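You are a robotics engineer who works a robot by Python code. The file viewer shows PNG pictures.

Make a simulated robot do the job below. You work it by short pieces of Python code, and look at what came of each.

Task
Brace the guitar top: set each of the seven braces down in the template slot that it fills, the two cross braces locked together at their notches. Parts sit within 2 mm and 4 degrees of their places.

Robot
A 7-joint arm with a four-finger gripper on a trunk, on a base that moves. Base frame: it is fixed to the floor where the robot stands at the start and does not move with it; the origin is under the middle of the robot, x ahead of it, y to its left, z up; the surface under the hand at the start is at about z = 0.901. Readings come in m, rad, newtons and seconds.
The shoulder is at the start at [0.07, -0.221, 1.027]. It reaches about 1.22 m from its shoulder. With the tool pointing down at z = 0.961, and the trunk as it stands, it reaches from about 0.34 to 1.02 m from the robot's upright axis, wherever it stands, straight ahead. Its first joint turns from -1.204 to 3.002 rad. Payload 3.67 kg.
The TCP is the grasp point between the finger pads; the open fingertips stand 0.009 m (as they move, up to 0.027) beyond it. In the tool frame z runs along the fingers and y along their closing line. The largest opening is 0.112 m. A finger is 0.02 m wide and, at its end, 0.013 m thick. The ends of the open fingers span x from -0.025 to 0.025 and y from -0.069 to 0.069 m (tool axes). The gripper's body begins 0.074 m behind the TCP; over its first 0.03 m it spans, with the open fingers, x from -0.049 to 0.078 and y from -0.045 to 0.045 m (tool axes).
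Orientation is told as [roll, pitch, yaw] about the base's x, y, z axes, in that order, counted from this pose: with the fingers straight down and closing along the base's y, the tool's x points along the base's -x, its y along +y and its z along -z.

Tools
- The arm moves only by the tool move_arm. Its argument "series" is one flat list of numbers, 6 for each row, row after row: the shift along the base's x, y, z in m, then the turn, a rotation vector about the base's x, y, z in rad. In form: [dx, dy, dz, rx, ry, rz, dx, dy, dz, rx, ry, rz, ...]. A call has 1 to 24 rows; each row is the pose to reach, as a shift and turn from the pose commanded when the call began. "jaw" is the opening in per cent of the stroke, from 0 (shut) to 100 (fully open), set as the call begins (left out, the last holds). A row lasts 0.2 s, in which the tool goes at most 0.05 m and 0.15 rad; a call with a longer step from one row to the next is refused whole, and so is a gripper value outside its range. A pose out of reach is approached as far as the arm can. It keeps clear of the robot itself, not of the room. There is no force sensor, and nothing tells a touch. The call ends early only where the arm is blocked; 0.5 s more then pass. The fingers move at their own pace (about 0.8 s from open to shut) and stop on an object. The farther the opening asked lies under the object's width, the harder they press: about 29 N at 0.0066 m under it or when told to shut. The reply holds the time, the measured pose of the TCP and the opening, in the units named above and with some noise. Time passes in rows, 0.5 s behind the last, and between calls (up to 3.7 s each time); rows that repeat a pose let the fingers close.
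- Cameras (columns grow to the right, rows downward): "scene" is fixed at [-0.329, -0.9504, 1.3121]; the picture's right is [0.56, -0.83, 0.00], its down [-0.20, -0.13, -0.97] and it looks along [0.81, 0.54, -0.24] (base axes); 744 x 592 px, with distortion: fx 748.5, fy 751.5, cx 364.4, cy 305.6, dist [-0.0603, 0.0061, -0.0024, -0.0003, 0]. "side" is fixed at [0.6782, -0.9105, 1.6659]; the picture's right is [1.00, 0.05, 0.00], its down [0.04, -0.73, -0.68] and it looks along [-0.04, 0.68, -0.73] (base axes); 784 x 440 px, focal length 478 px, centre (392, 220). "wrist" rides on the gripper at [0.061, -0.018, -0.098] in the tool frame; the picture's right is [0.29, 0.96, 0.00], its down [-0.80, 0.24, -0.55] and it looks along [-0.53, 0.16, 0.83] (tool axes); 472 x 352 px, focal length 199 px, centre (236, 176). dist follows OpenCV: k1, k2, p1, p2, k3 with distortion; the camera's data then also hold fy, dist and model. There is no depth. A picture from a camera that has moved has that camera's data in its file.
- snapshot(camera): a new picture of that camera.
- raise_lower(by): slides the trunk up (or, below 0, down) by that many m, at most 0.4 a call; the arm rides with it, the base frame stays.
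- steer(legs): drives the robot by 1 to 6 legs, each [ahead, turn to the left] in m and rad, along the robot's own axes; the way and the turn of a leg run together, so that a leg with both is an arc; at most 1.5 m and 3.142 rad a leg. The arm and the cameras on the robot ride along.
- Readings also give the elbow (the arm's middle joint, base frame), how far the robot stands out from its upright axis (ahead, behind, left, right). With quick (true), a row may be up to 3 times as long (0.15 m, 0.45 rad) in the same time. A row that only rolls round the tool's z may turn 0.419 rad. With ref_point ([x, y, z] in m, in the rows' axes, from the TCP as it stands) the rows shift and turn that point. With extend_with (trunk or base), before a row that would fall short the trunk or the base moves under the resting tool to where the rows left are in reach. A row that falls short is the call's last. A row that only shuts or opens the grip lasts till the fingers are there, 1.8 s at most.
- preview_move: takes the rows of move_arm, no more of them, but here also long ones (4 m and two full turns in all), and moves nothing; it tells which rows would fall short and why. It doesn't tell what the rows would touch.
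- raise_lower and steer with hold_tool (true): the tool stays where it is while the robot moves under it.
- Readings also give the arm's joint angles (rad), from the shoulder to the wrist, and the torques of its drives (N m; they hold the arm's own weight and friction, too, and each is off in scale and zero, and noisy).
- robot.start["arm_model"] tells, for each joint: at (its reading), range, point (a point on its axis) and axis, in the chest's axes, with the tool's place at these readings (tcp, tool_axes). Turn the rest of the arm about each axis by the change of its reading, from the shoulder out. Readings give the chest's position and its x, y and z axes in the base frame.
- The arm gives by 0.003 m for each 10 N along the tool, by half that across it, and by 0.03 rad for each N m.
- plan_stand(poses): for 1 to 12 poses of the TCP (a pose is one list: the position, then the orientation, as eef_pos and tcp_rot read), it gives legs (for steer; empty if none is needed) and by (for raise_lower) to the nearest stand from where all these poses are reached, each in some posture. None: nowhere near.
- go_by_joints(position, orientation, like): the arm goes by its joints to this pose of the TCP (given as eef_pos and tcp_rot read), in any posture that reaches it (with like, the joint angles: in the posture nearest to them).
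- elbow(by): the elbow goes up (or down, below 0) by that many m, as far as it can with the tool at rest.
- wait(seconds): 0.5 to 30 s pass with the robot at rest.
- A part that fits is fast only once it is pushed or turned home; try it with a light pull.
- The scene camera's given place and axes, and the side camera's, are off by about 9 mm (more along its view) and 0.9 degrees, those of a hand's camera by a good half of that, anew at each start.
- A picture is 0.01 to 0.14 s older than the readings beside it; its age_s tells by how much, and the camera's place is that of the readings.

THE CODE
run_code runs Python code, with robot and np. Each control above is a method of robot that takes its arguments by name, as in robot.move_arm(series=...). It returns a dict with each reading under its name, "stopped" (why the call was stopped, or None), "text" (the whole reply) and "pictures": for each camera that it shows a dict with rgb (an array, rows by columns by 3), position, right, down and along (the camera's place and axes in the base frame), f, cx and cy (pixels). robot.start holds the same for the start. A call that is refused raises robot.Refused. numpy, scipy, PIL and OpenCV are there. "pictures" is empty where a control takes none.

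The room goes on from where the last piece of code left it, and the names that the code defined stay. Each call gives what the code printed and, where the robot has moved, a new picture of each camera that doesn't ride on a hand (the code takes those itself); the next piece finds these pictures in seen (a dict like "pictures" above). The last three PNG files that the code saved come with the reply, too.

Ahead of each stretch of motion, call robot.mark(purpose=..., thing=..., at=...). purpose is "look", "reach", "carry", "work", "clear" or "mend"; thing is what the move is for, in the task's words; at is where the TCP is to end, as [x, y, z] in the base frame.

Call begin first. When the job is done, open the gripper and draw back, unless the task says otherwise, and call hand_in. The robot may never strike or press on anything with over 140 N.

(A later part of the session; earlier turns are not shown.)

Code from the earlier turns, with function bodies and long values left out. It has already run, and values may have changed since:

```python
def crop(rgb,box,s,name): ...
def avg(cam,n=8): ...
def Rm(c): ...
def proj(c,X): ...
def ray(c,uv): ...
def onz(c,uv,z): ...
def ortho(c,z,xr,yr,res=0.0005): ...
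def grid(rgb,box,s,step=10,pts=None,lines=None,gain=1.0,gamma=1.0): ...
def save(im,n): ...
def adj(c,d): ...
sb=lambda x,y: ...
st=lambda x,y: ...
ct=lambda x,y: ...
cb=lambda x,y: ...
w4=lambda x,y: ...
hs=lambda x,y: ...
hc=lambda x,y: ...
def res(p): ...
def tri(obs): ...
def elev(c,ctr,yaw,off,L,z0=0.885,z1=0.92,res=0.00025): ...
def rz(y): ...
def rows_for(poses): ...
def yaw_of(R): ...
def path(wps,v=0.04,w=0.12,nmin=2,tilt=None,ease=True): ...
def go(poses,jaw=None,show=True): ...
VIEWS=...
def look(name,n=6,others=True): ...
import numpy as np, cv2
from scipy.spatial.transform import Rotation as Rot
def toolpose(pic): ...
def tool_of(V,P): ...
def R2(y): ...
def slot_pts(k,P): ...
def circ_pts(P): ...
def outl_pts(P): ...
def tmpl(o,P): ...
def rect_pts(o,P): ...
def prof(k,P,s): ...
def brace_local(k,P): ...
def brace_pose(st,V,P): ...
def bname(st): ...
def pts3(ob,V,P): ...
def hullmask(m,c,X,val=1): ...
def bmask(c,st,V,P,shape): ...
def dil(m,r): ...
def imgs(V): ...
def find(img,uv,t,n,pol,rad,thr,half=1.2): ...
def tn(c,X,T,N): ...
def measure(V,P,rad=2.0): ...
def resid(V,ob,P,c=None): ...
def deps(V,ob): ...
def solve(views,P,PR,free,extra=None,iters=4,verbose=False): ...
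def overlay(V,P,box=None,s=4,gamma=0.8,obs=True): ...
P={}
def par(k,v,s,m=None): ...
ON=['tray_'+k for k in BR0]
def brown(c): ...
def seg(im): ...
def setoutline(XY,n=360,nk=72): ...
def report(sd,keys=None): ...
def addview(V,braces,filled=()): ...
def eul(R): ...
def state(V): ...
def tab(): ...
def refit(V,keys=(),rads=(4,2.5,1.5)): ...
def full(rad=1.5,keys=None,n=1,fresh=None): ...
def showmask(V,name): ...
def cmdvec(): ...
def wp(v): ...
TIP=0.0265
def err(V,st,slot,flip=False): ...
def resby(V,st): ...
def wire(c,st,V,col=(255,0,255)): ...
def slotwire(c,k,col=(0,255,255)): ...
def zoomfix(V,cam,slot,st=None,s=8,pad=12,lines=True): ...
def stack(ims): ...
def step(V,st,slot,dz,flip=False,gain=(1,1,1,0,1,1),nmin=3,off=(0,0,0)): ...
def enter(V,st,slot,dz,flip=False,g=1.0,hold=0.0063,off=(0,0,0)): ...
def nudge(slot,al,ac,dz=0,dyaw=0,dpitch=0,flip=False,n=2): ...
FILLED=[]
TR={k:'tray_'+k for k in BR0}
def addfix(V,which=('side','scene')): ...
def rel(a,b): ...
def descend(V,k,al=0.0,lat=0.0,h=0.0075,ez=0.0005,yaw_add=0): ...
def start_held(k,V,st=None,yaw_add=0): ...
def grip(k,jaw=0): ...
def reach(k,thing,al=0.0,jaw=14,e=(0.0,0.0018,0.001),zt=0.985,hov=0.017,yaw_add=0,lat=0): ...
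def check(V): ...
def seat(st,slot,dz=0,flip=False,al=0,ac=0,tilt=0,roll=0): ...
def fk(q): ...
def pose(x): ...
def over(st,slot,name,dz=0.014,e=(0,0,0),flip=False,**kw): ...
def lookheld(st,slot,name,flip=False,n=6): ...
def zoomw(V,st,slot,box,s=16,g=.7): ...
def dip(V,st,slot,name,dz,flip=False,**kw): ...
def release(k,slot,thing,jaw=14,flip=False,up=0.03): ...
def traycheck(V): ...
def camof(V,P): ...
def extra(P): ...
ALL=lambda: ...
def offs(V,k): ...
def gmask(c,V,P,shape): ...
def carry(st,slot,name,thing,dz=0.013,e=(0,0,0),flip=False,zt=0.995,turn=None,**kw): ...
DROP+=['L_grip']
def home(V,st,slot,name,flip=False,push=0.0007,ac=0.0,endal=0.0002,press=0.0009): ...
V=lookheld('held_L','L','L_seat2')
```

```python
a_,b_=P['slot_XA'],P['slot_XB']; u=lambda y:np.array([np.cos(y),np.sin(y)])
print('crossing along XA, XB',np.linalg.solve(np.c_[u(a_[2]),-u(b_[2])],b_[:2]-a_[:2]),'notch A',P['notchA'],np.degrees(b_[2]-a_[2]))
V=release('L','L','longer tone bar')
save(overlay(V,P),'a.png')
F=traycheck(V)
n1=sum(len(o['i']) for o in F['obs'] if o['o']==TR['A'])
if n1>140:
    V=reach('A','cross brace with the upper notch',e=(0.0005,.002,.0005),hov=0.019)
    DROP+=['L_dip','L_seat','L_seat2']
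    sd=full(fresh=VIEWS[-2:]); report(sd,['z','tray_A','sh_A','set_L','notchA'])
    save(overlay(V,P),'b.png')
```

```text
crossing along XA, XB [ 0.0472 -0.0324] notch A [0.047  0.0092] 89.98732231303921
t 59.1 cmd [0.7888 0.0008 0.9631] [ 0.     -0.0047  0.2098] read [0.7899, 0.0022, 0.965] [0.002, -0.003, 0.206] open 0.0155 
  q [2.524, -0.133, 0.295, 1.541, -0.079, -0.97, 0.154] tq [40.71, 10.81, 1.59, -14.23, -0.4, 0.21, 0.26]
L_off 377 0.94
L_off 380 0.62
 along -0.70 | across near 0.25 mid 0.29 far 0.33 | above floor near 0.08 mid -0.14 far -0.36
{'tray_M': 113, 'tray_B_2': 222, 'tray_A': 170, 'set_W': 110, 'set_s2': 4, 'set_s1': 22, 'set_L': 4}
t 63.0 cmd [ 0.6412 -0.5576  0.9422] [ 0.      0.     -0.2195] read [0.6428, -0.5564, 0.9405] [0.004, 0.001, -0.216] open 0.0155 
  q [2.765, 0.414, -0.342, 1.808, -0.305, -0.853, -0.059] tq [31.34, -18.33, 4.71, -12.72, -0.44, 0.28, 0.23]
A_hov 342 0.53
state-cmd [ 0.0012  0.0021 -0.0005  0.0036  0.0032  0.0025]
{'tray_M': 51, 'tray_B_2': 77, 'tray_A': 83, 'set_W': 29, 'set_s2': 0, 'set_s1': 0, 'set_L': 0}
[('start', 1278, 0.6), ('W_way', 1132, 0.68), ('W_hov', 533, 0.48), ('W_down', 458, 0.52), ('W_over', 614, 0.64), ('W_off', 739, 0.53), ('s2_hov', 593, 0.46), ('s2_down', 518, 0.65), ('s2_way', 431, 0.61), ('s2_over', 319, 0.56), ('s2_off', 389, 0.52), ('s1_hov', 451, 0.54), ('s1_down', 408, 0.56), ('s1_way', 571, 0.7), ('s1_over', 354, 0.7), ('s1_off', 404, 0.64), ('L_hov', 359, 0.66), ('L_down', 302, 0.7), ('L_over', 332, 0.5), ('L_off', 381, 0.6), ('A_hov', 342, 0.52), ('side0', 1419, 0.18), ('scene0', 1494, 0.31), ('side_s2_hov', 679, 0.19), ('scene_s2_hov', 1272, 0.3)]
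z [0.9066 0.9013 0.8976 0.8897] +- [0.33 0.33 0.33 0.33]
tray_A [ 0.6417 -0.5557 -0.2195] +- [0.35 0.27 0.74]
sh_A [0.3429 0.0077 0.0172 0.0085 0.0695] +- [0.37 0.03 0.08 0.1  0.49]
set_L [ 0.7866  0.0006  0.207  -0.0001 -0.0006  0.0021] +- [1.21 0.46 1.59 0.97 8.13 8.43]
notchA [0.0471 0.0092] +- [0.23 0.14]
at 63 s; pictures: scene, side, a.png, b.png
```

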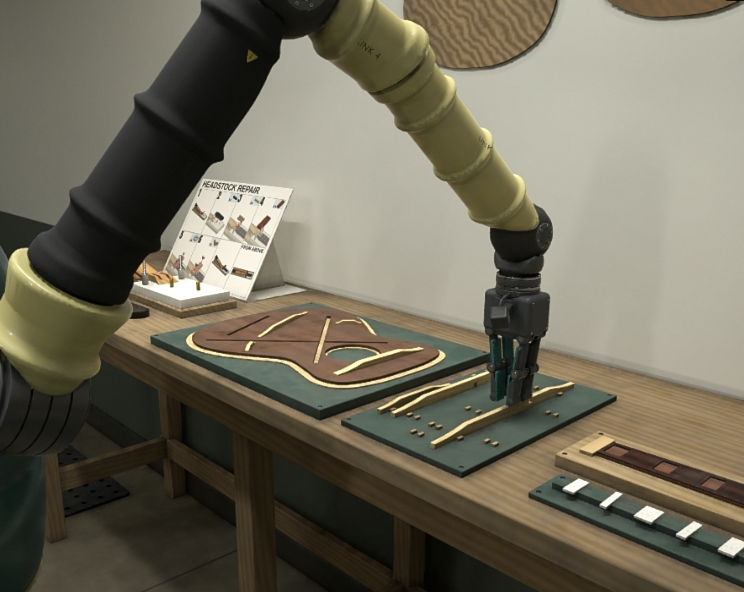

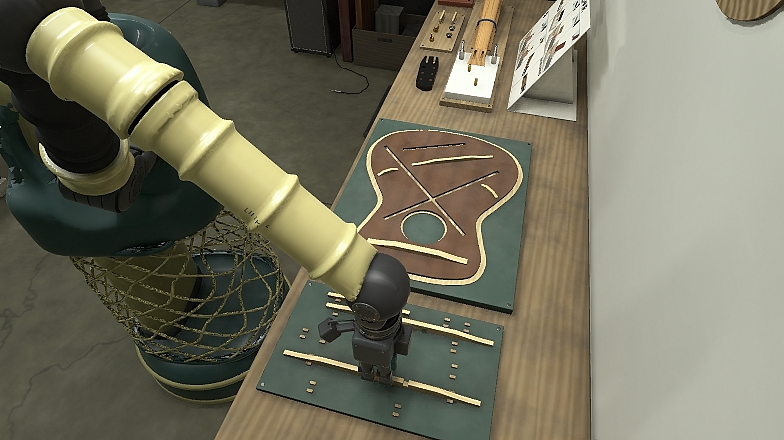

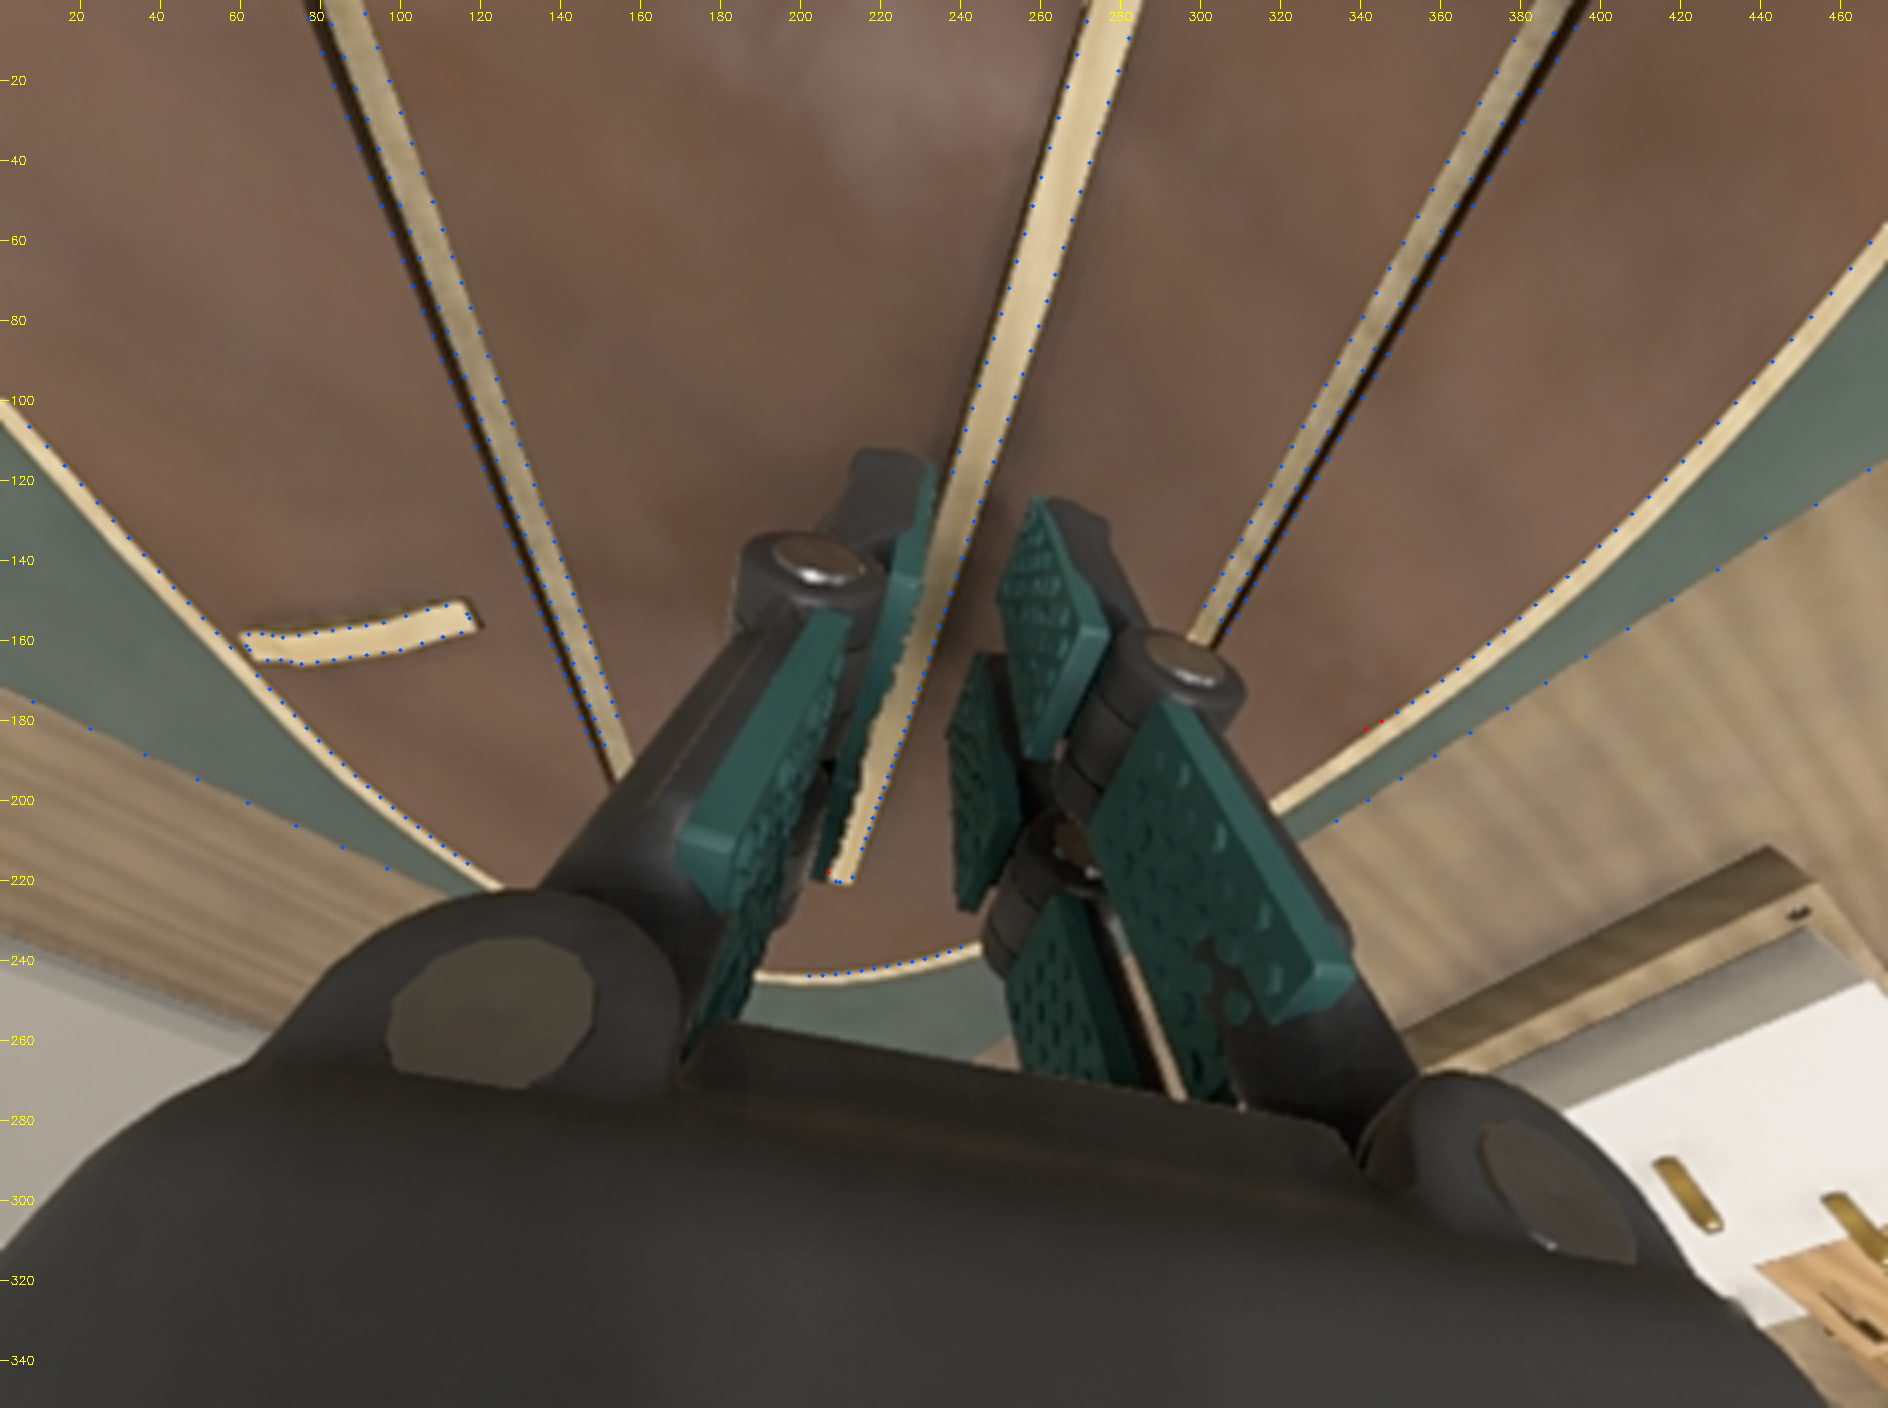

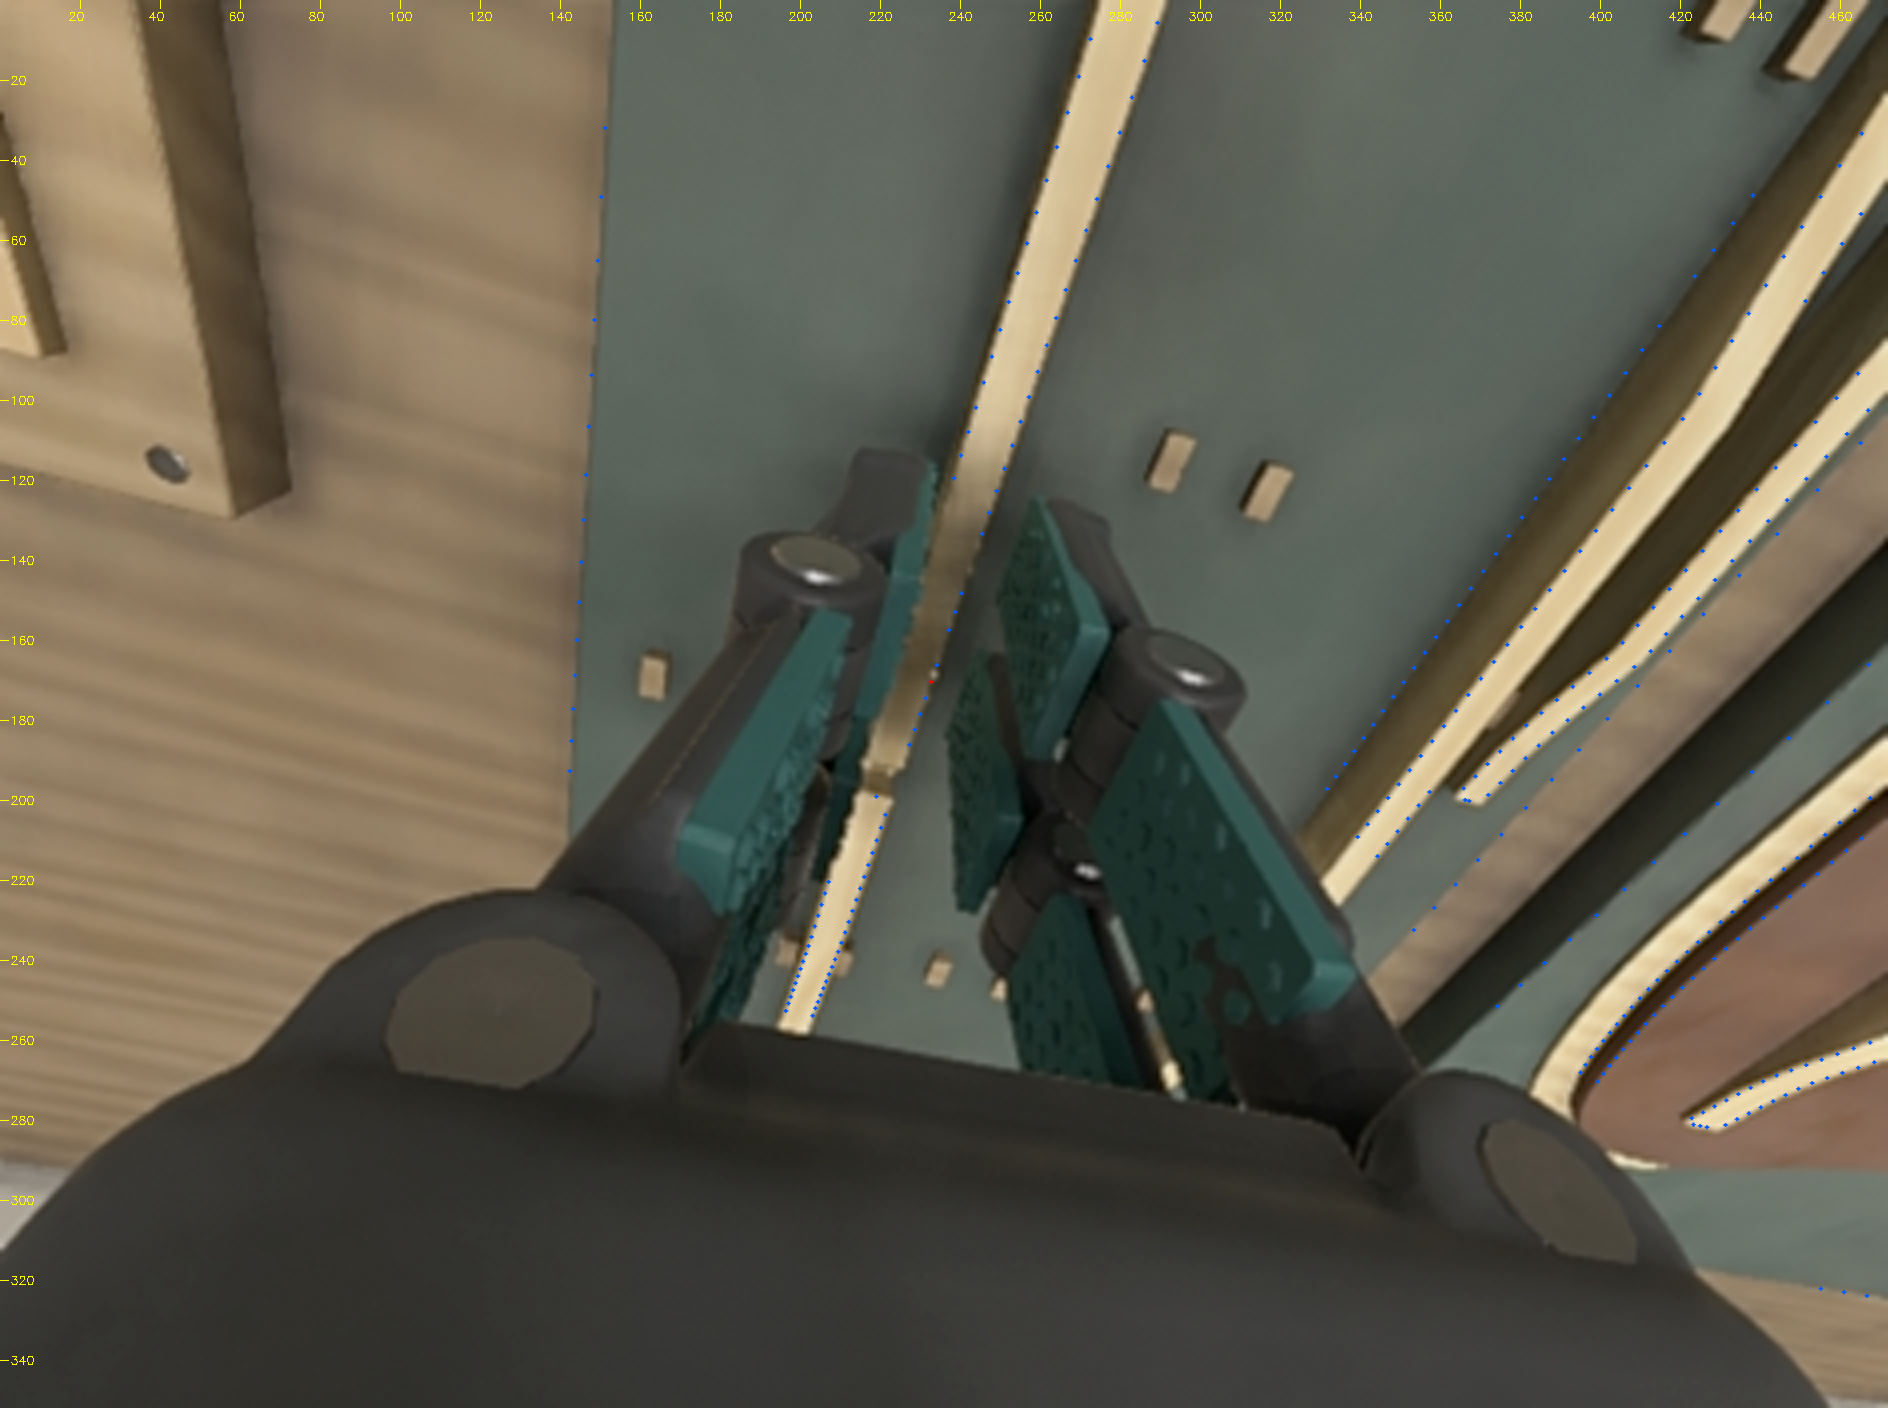

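```python
def descend(V,k,al=0.0,lat=0.0,h=0.0075,ez=0.0005,yaw_add=0):
    q=P[TR[k]]; ctr=np.r_[q[:2],0]+R2(q[2])@[al,lat,0]
    T=np.array([ctr[0],ctr[1],P['z'][3]+h+TIP-ez,0,0,q[2]+yaw_add]); e=T-state(V); c0=cmdvec(); e[3:]=T[3:]-c0[3:]; print('step',np.round(e*1e3,1))
    a=c0+e; rows=[]
    for fl,fz in((0.7,0.2),(1,0.5),(1,0.82),(1,1)):
        x=c0+e*fl; x[2]=c0[2]+e[2]*fz; rows.append((x[:3],Rot.from_euler('xyz',x[3:])))
    r=go(rows); V=look(k+'_down'); addview(V,ON,FILLED); refit(V); s=state(V)
    print('off target (along,across,z,roll,pitch,yaw)',np.round(np.r_[R2(q[2]).T@(s-T)[:3],(s-T)[3:]]*1e3,2)); return V
V=descend(V,'A',al=-0.001,lat=-0.0007,h=0.0085,ez=0.0015); o=offs(V,'A')
if abs(o[1])<0.0012 and 0.007<o[2]<0.0105:
    V=grip('A',jaw=1); print(state(V)-state(VIEWS[-2])); resby(V,'held_A')
    showmask(V,'a.png')
```

```text
step [ -1.9  -0.5 -18.5   0.    0.   -0.1]
t 64.0 cmd [ 0.6394 -0.5581  0.9237] [ 0.      0.     -0.2195] read [0.6388, -0.557, 0.9238] [0.004, 0.001, -0.216] open 0.0155 
  q [2.749, 0.421, -0.346, 1.822, -0.309, -0.822, -0.059] tq [31.34, -17.8, 4.49, -12.42, -0.41, 0.35, 0.25]
A_down 263 0.6
off target (along,across,z,roll,pitch,yaw) [-1.03 -0.62  1.4   3.5   3.19  2.88]
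hand from brace [-2.03 -1.32  8.4 ]
at 64 s; pictures: scene, side
```

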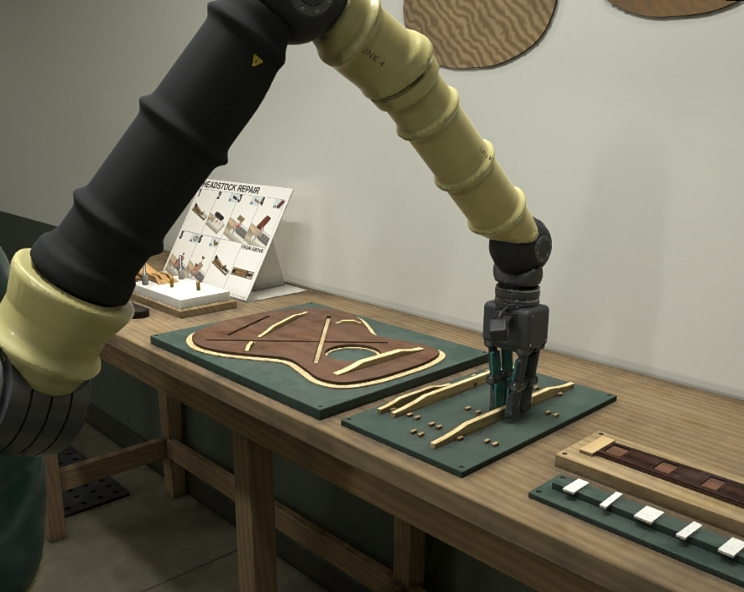

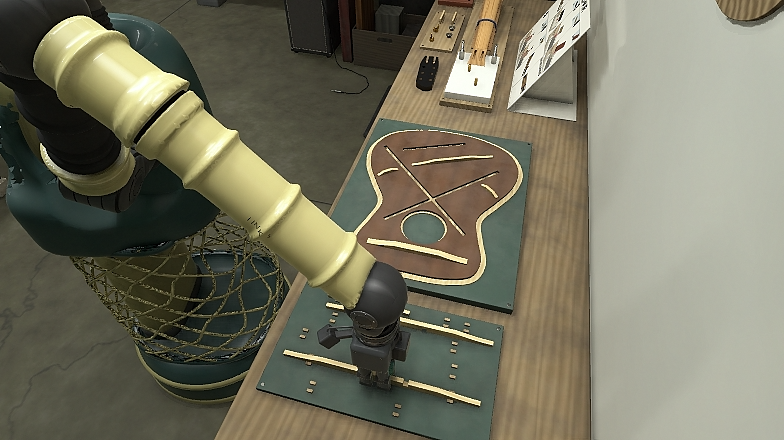

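```python
V=grip('A',jaw=1); print(state(V)-state(VIEWS[-2])); resby(V,'held_A')
showmask(V,'a.png')
```

```text
t 64.6 cmd [ 0.6394 -0.5581  0.9237] [ 0.      0.     -0.2195] read [0.6404, -0.5574, 0.9241] [0.004, 0.001, -0.216] open 0.008 
  q [2.747, 0.421, -0.344, 1.822, -0.309, -0.82, -0.059] tq [30.66, -17.42, 4.63, -12.22, -0.38, 0.16, 0.23]
A_grip 204 0.61
as it lay [-0.0019  0.0005  0.0345 -0.0041 -0.003  -0.0035]
A_grip 254 0.58
held_A [-0.0019 -0.0001  0.0345  0.0015 -0.0028  0.    ] +- [0.4  0.14 0.28 7.62 1.97 0.55]
[ 0.0004  0.0006 -0.0004  0.0006 -0.0002  0.0007]
A_grip -84/4:-0.15 -80/4:-0.03 -76/4:-0.08 -72/4:-0.01 -68/4:-0.01 -64/4:-0.05 -60/4:-0.02 -56/4:-0.07 -52/4:-0.01 -48/4:-0.02 -44/4:-0.03 -40/4:-0.01 -36/4:0.17 -32/4:-0.03 32/4:-0.10 36/4:0.18 56/4:0.12 60/4:0.03 64/4:0.00 68/4:0.13 72/4:0.06 76/4:0.02 80/4:-0.04 84/4:-0.08 88/4:-0.09 92/4:-0.00 96/4:-0.03 100/4:0.04 104/4:0.24 -80/-4:0.00 -76/-4:-0.00 -72/-4:-0.00 -68/-4:-0.03 -64/-4:0.01 -60/-4:-0.10 -56/-4:0.00 -52/-4:-0.14 -48/-4:-0.12 -44/-4:-0.10 -40/-4:-0.07 -36/-4:-0.02 -32/-4:-0.03 76/-4:-0.03 80/-4:0.14 84/-4:0.11 88/-4:0.06 92/-4:0.08 96/-4:0.07 100/-4:0.01 104/-4:0.07
at 65 s; pictures: scene, side, a.png
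```

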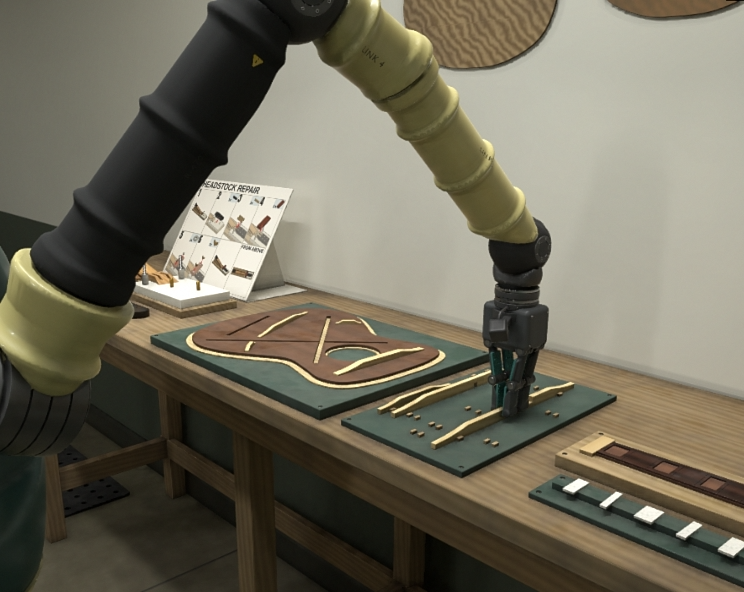

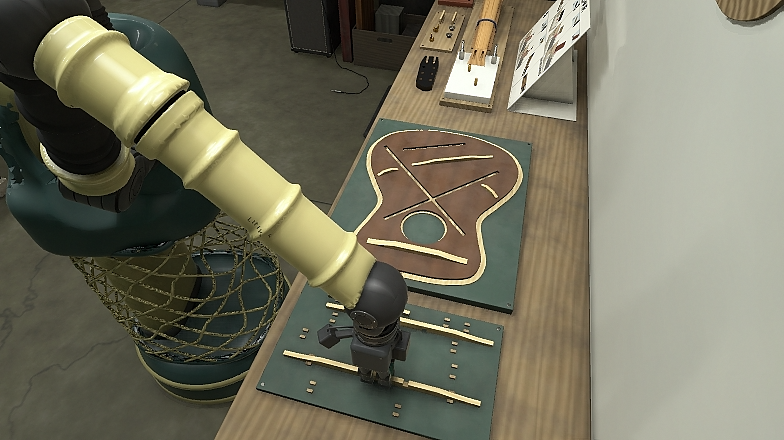

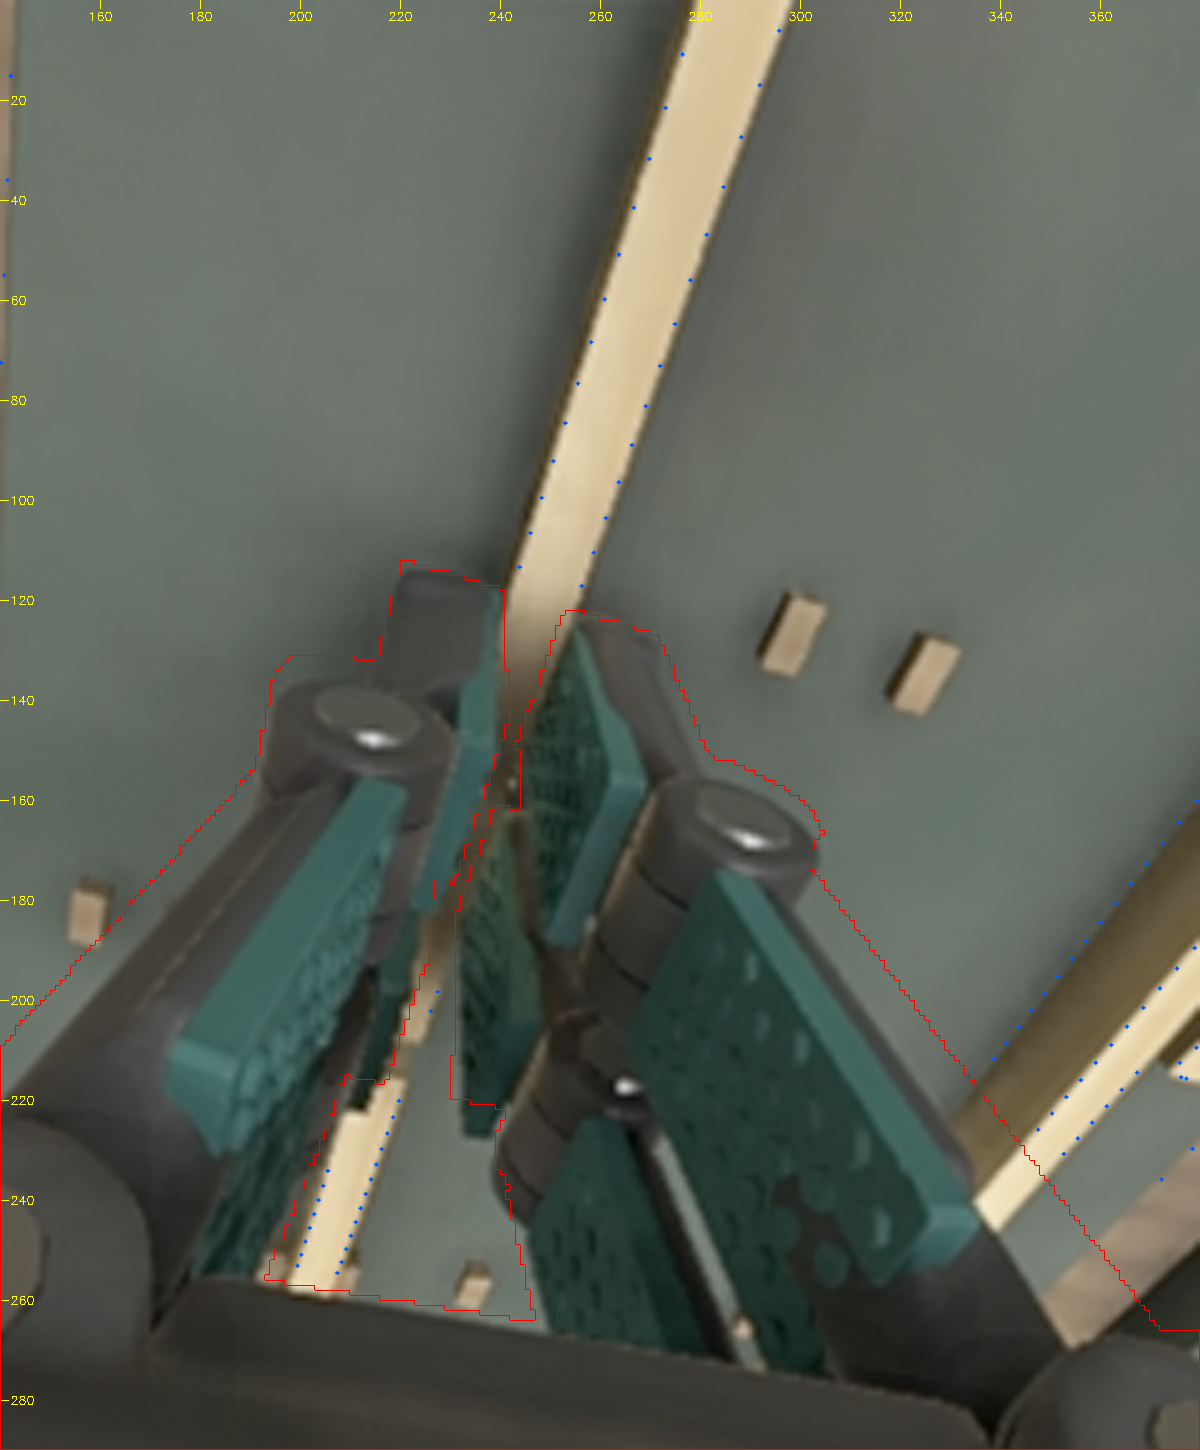

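```python
V=carry('held_A','XA','A_over','cross brace with the upper notch',dz=0.014,e=(-.0003,-.0015,.0005),al=-.0012,tilt=0.009)
DROP+=['A_grip']
sd=full(fresh=VIEWS[-2:],rad=2); sd=full(fresh=VIEWS[-1:]); report(sd,['slot_XA','held_A']); err(V,'held_A','XA'); resby(V,'held_A')
save(overlay(V,P),'a.png')
save(stack([zoomfix(V,'side','XA','held_A',9),zoomfix(V,'scene','XA','held_A',8)]),'b.png')
```

```text
18 rows; every row is in reach
t 68.8 cmd [ 0.7094 -0.0895  0.9493] [-0.      0.0118 -1.0046] read [0.7091, -0.087, 0.9497] [-0.003, 0.015, -1.003] open 0.008 
  q [2.676, -0.195, 0.094, 1.824, 0.19, -0.85, 1.045] tq [35.33, 10.05, -2.76, -13.19, -0.37, 0.3, 0.22]
A_over 442 0.81
 along -2.84 | across near 0.08 mid 0.75 far 1.42 | above floor near 16.63 mid 14.35 far 12.07
 state-cmd [-0.4  0.2  0.9 -3.1  4.3  3.9]
[('start', 1278, 0.61), ('W_way', 1132, 0.68), ('W_hov', 533, 0.49), ('W_down', 458, 0.51), ('W_over', 614, 0.64), ('W_off', 739, 0.5), ('s2_hov', 593, 0.47), ('s2_down', 518, 0.65), ('s2_way', 431, 0.61), ('s2_over', 319, 0.57), ('s2_off', 389, 0.51), ('s1_hov', 451, 0.55), ('s1_down', 408, 0.55), ('s1_way', 571, 0.69), ('s1_over', 354, 0.71), ('s1_off', 404, 0.65), ('L_hov', 359, 0.64), ('L_down', 302, 0.67), ('L_over', 332, 0.47), ('L_off', 381, 0.61), ('A_hov', 342, 0.51), ('A_down', 263, 0.59), ('A_over', 442, 0.65), ('side0', 1419, 0.18), ('scene0', 1494, 0.31), ('side_s2_hov', 679, 0.19), ('scene_s2_hov', 1272, 0.3)]
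[('start', 1278, 0.61), ('W_way', 1132, 0.68), ('W_hov', 533, 0.48), ('W_down', 458, 0.52), ('W_over', 614, 0.64), ('W_off', 739, 0.5), ('s2_hov', 593, 0.46), ('s2_down', 518, 0.64), ('s2_way', 431, 0.61), ('s2_over', 319, 0.57), ('s2_off', 389, 0.51), ('s1_hov', 451, 0.55), ('s1_down', 408, 0.55), ('s1_way', 571, 0.69), ('s1_over', 354, 0.71), ('s1_off', 404, 0.66), ('L_hov', 359, 0.65), ('L_down', 302, 0.67), ('L_over', 332, 0.47), ('L_off', 381, 0.6), ('A_hov', 342, 0.52), ('A_down', 263, 0.59), ('A_over', 441, 0.62), ('side0', 1419, 0.18), ('scene0', 1494, 0.31), ('side_s2_hov', 679, 0.19), ('scene_s2_hov', 1272, 0.3)]
slot_XA [ 0.7105 -0.0932 -1.0046  0.3442  0.0088] +- [0.22 0.23 0.75 0.28 0.04]
held_A [-0.0019 -0.      0.0346  0.0006 -0.003   0.0003] +- [0.4  0.2  0.28 7.66 1.97 0.97]
 along -2.86 | across near -0.09 mid 0.68 far 1.45 | above floor near 16.51 mid 14.28 far 12.05
A_over -84/4:-0.06 -80/4:0.01 -76/4:0.02 -72/4:-0.06 -68/4:0.09 -64/4:-0.00 -60/4:0.01 -56/4:0.03 -52/4:0.06 -48/4:-0.05 -44/4:-0.01 -40/4:-0.01 -36/4:0.11 -32/4:0.01 32/4:-0.21 36/4:0.15 56/4:0.11 60/4:0.08 64/4:0.05 68/4:0.09 72/4:-0.02 76/4:0.03 80/4:-0.01 84/4:-0.05 88/4:-0.06 92/4:0.06 96/4:0.04 100/4:0.04 104/4:0.07 -80/-4:0.06 -76/-4:-0.15 -72/-4:0.06 -68/-4:-0.09 -64/-4:0.10 -60/-4:-0.05 -56/-4:-0.02 -52/-4:0.04 -48/-4:-0.01 -44/-4:0.04 -40/-4:-0.01 -36/-4:0.01 -32/-4:0.09 76/-4:-0.06 80/-4:0.10 84/-4:0.07 88/-4:0.04 92/-4:0.03 96/-4:0.09 100/-4:0.09 104/-4:0.06
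at 69 s; pictures: scene, side, a.png, b.png
```

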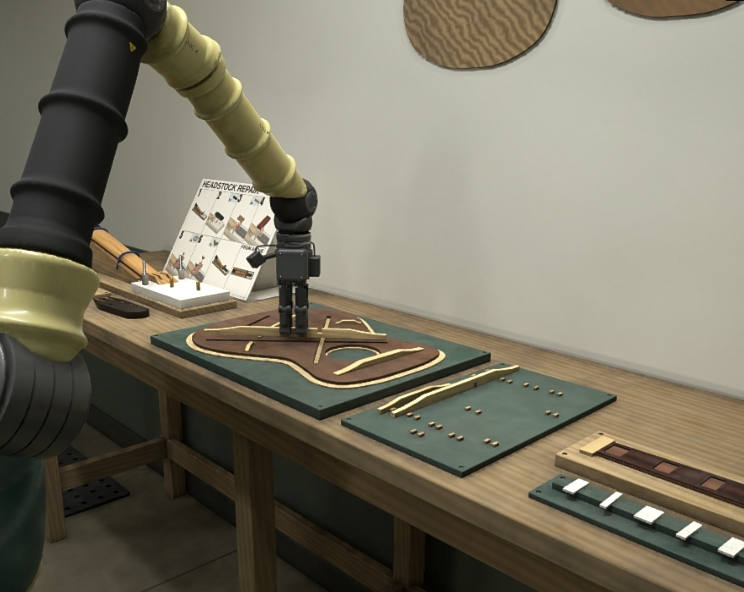

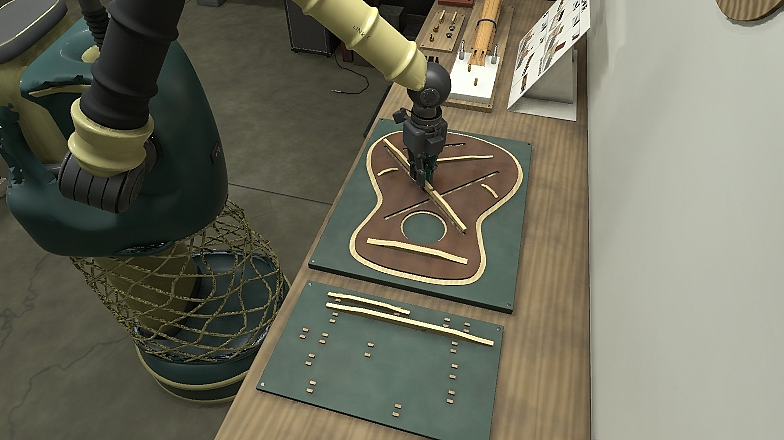

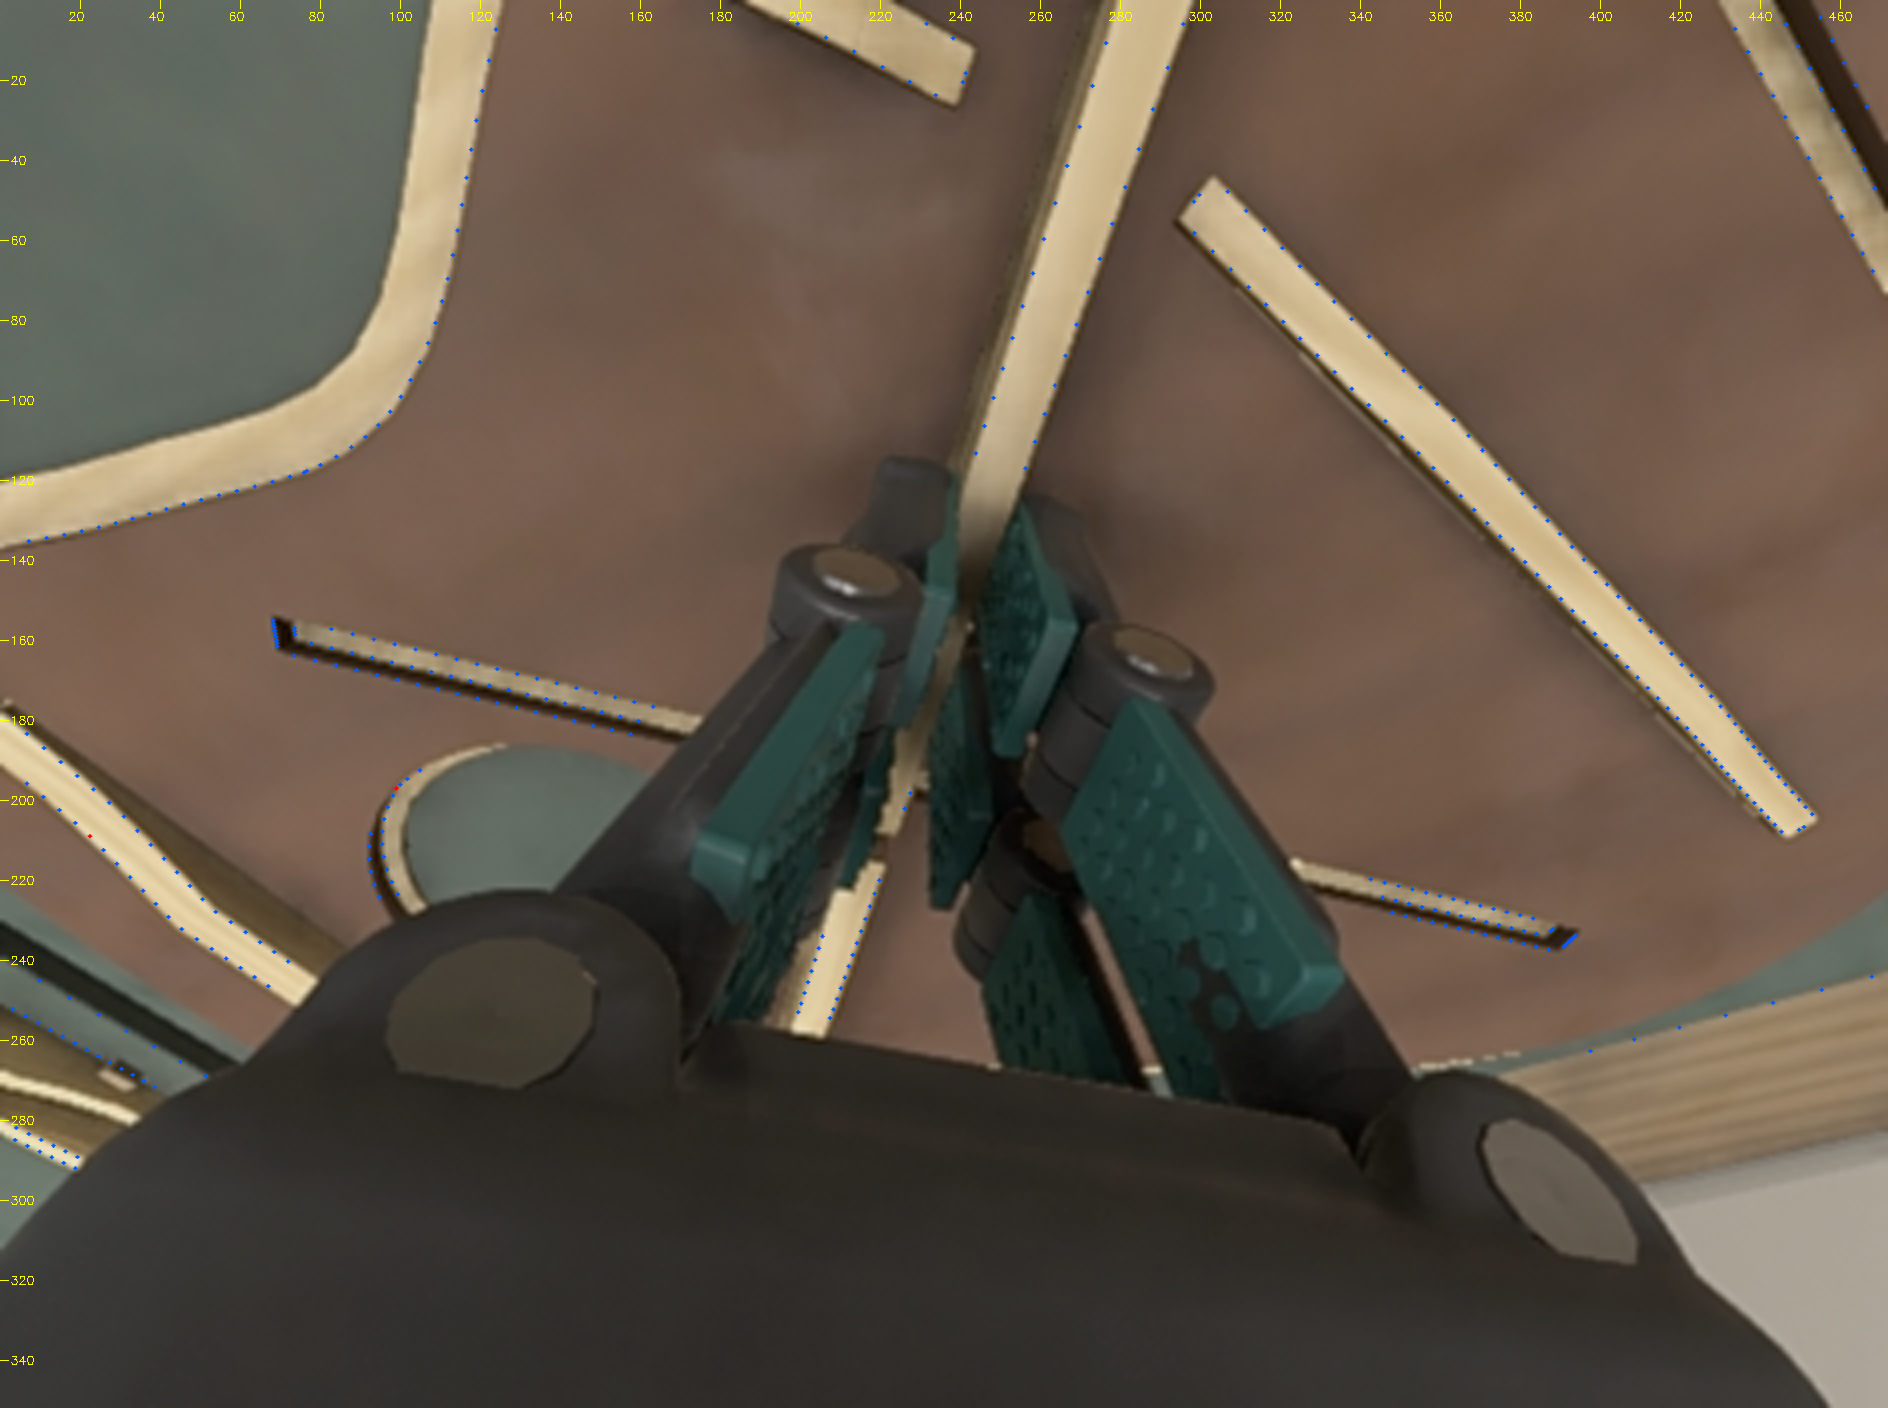

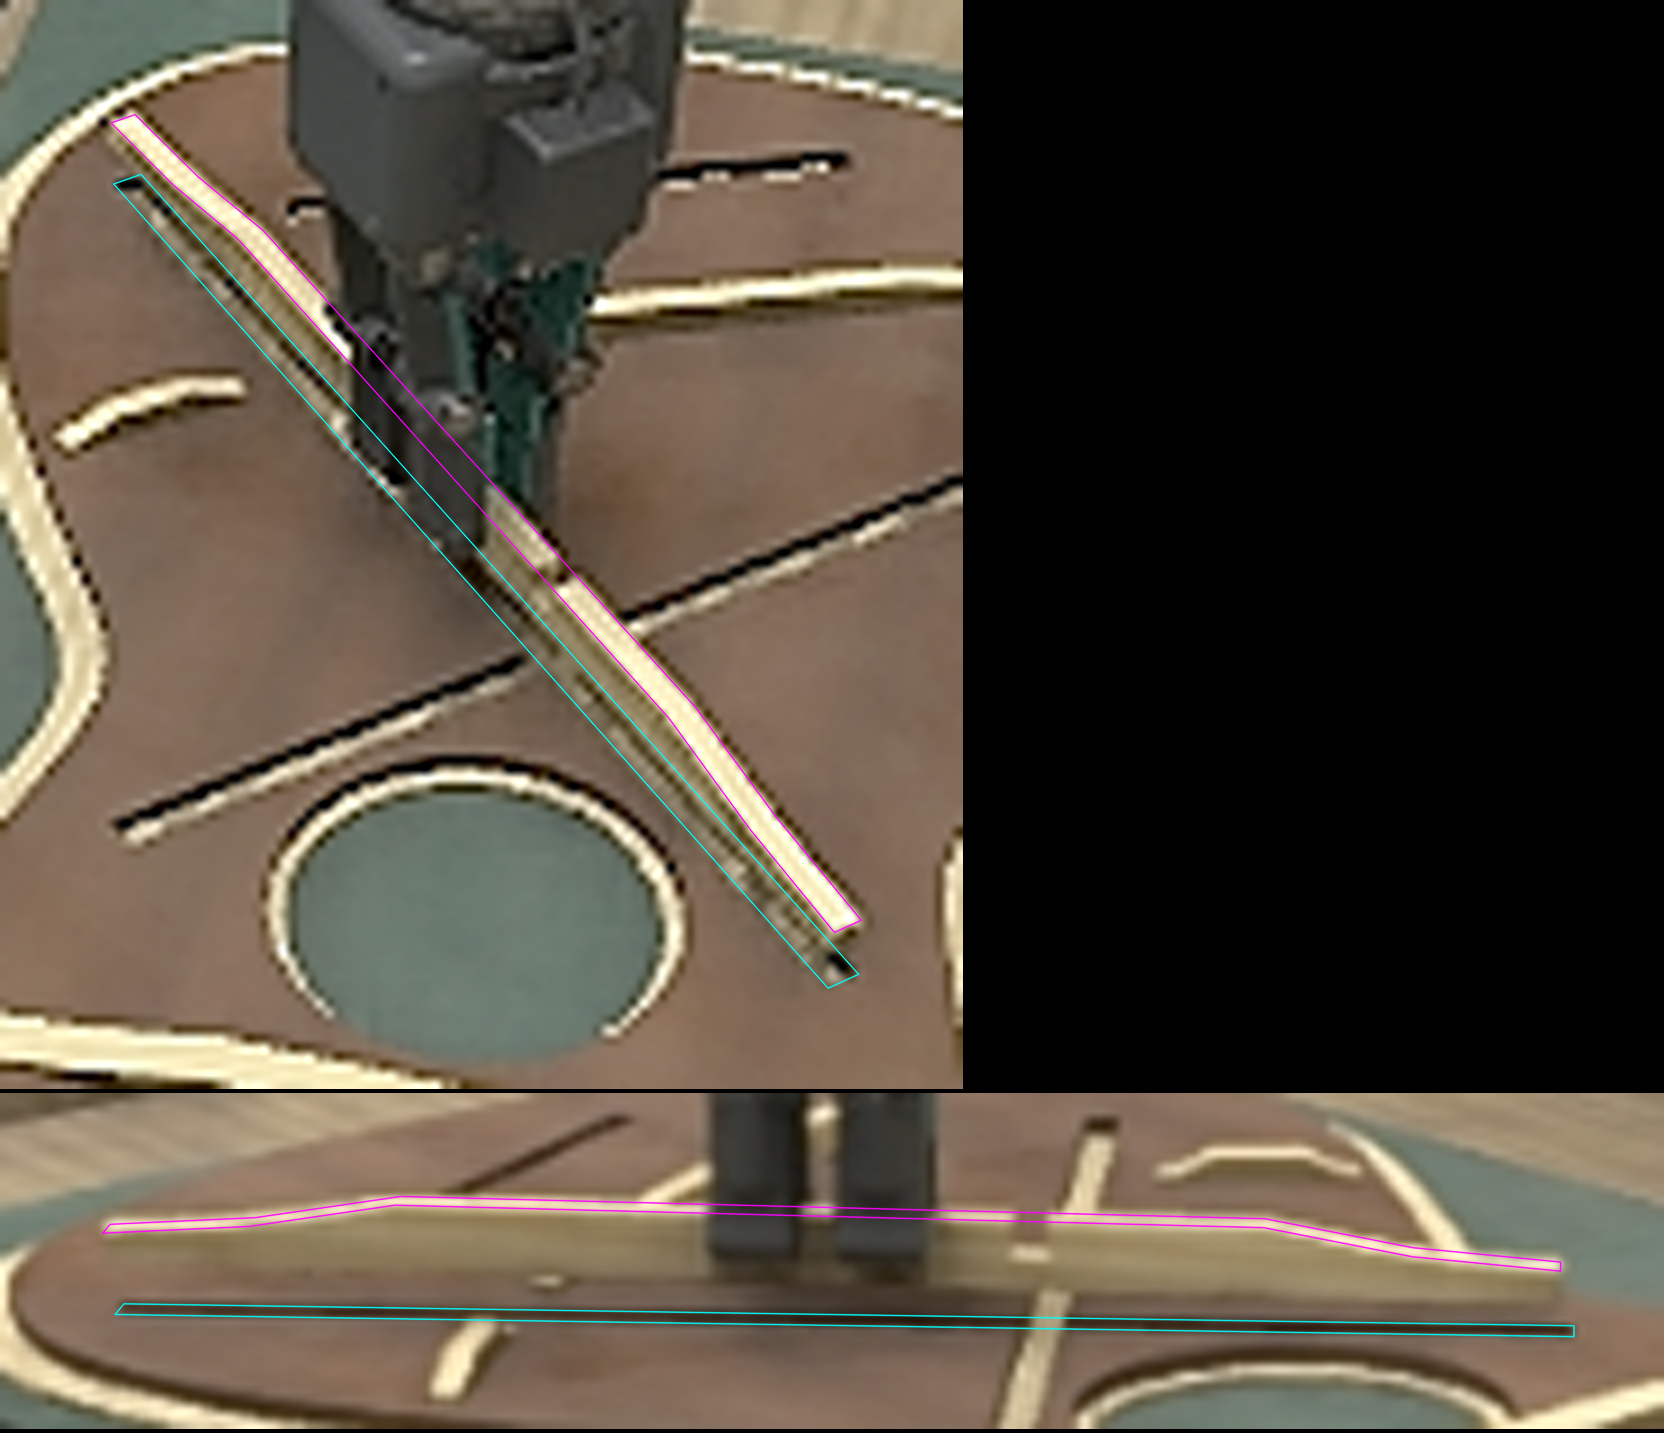

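```python
V=dip(V,'held_A','XA','A_dip',0.0052,al=-.0013,ac=0,tilt=0.013)
```

```text
step [ 0.19 -1.73 -9.08  0.   -0.01 -4.47]
t 70.0 cmd [ 0.7096 -0.0912  0.9403] [-0.      0.0118 -1.009 ] read [0.709, -0.0896, 0.9406] [-0.004, 0.014, -1.006] open 0.008 
  q [2.667, -0.197, 0.093, 1.831, 0.194, -0.833, 1.049] tq [35.53, 10.72, -2.62, -12.75, -0.31, 0.09, 0.27]
A_dip 401 0.68
 along -2.29 | across near 0.25 mid -0.10 far -0.45 | above floor near 7.41 mid 5.60 far 3.79
 state-cmd [-1.   1.2  1.2 -2.8  1.8  2.1]
at 70 s; pictures: scene, side
```

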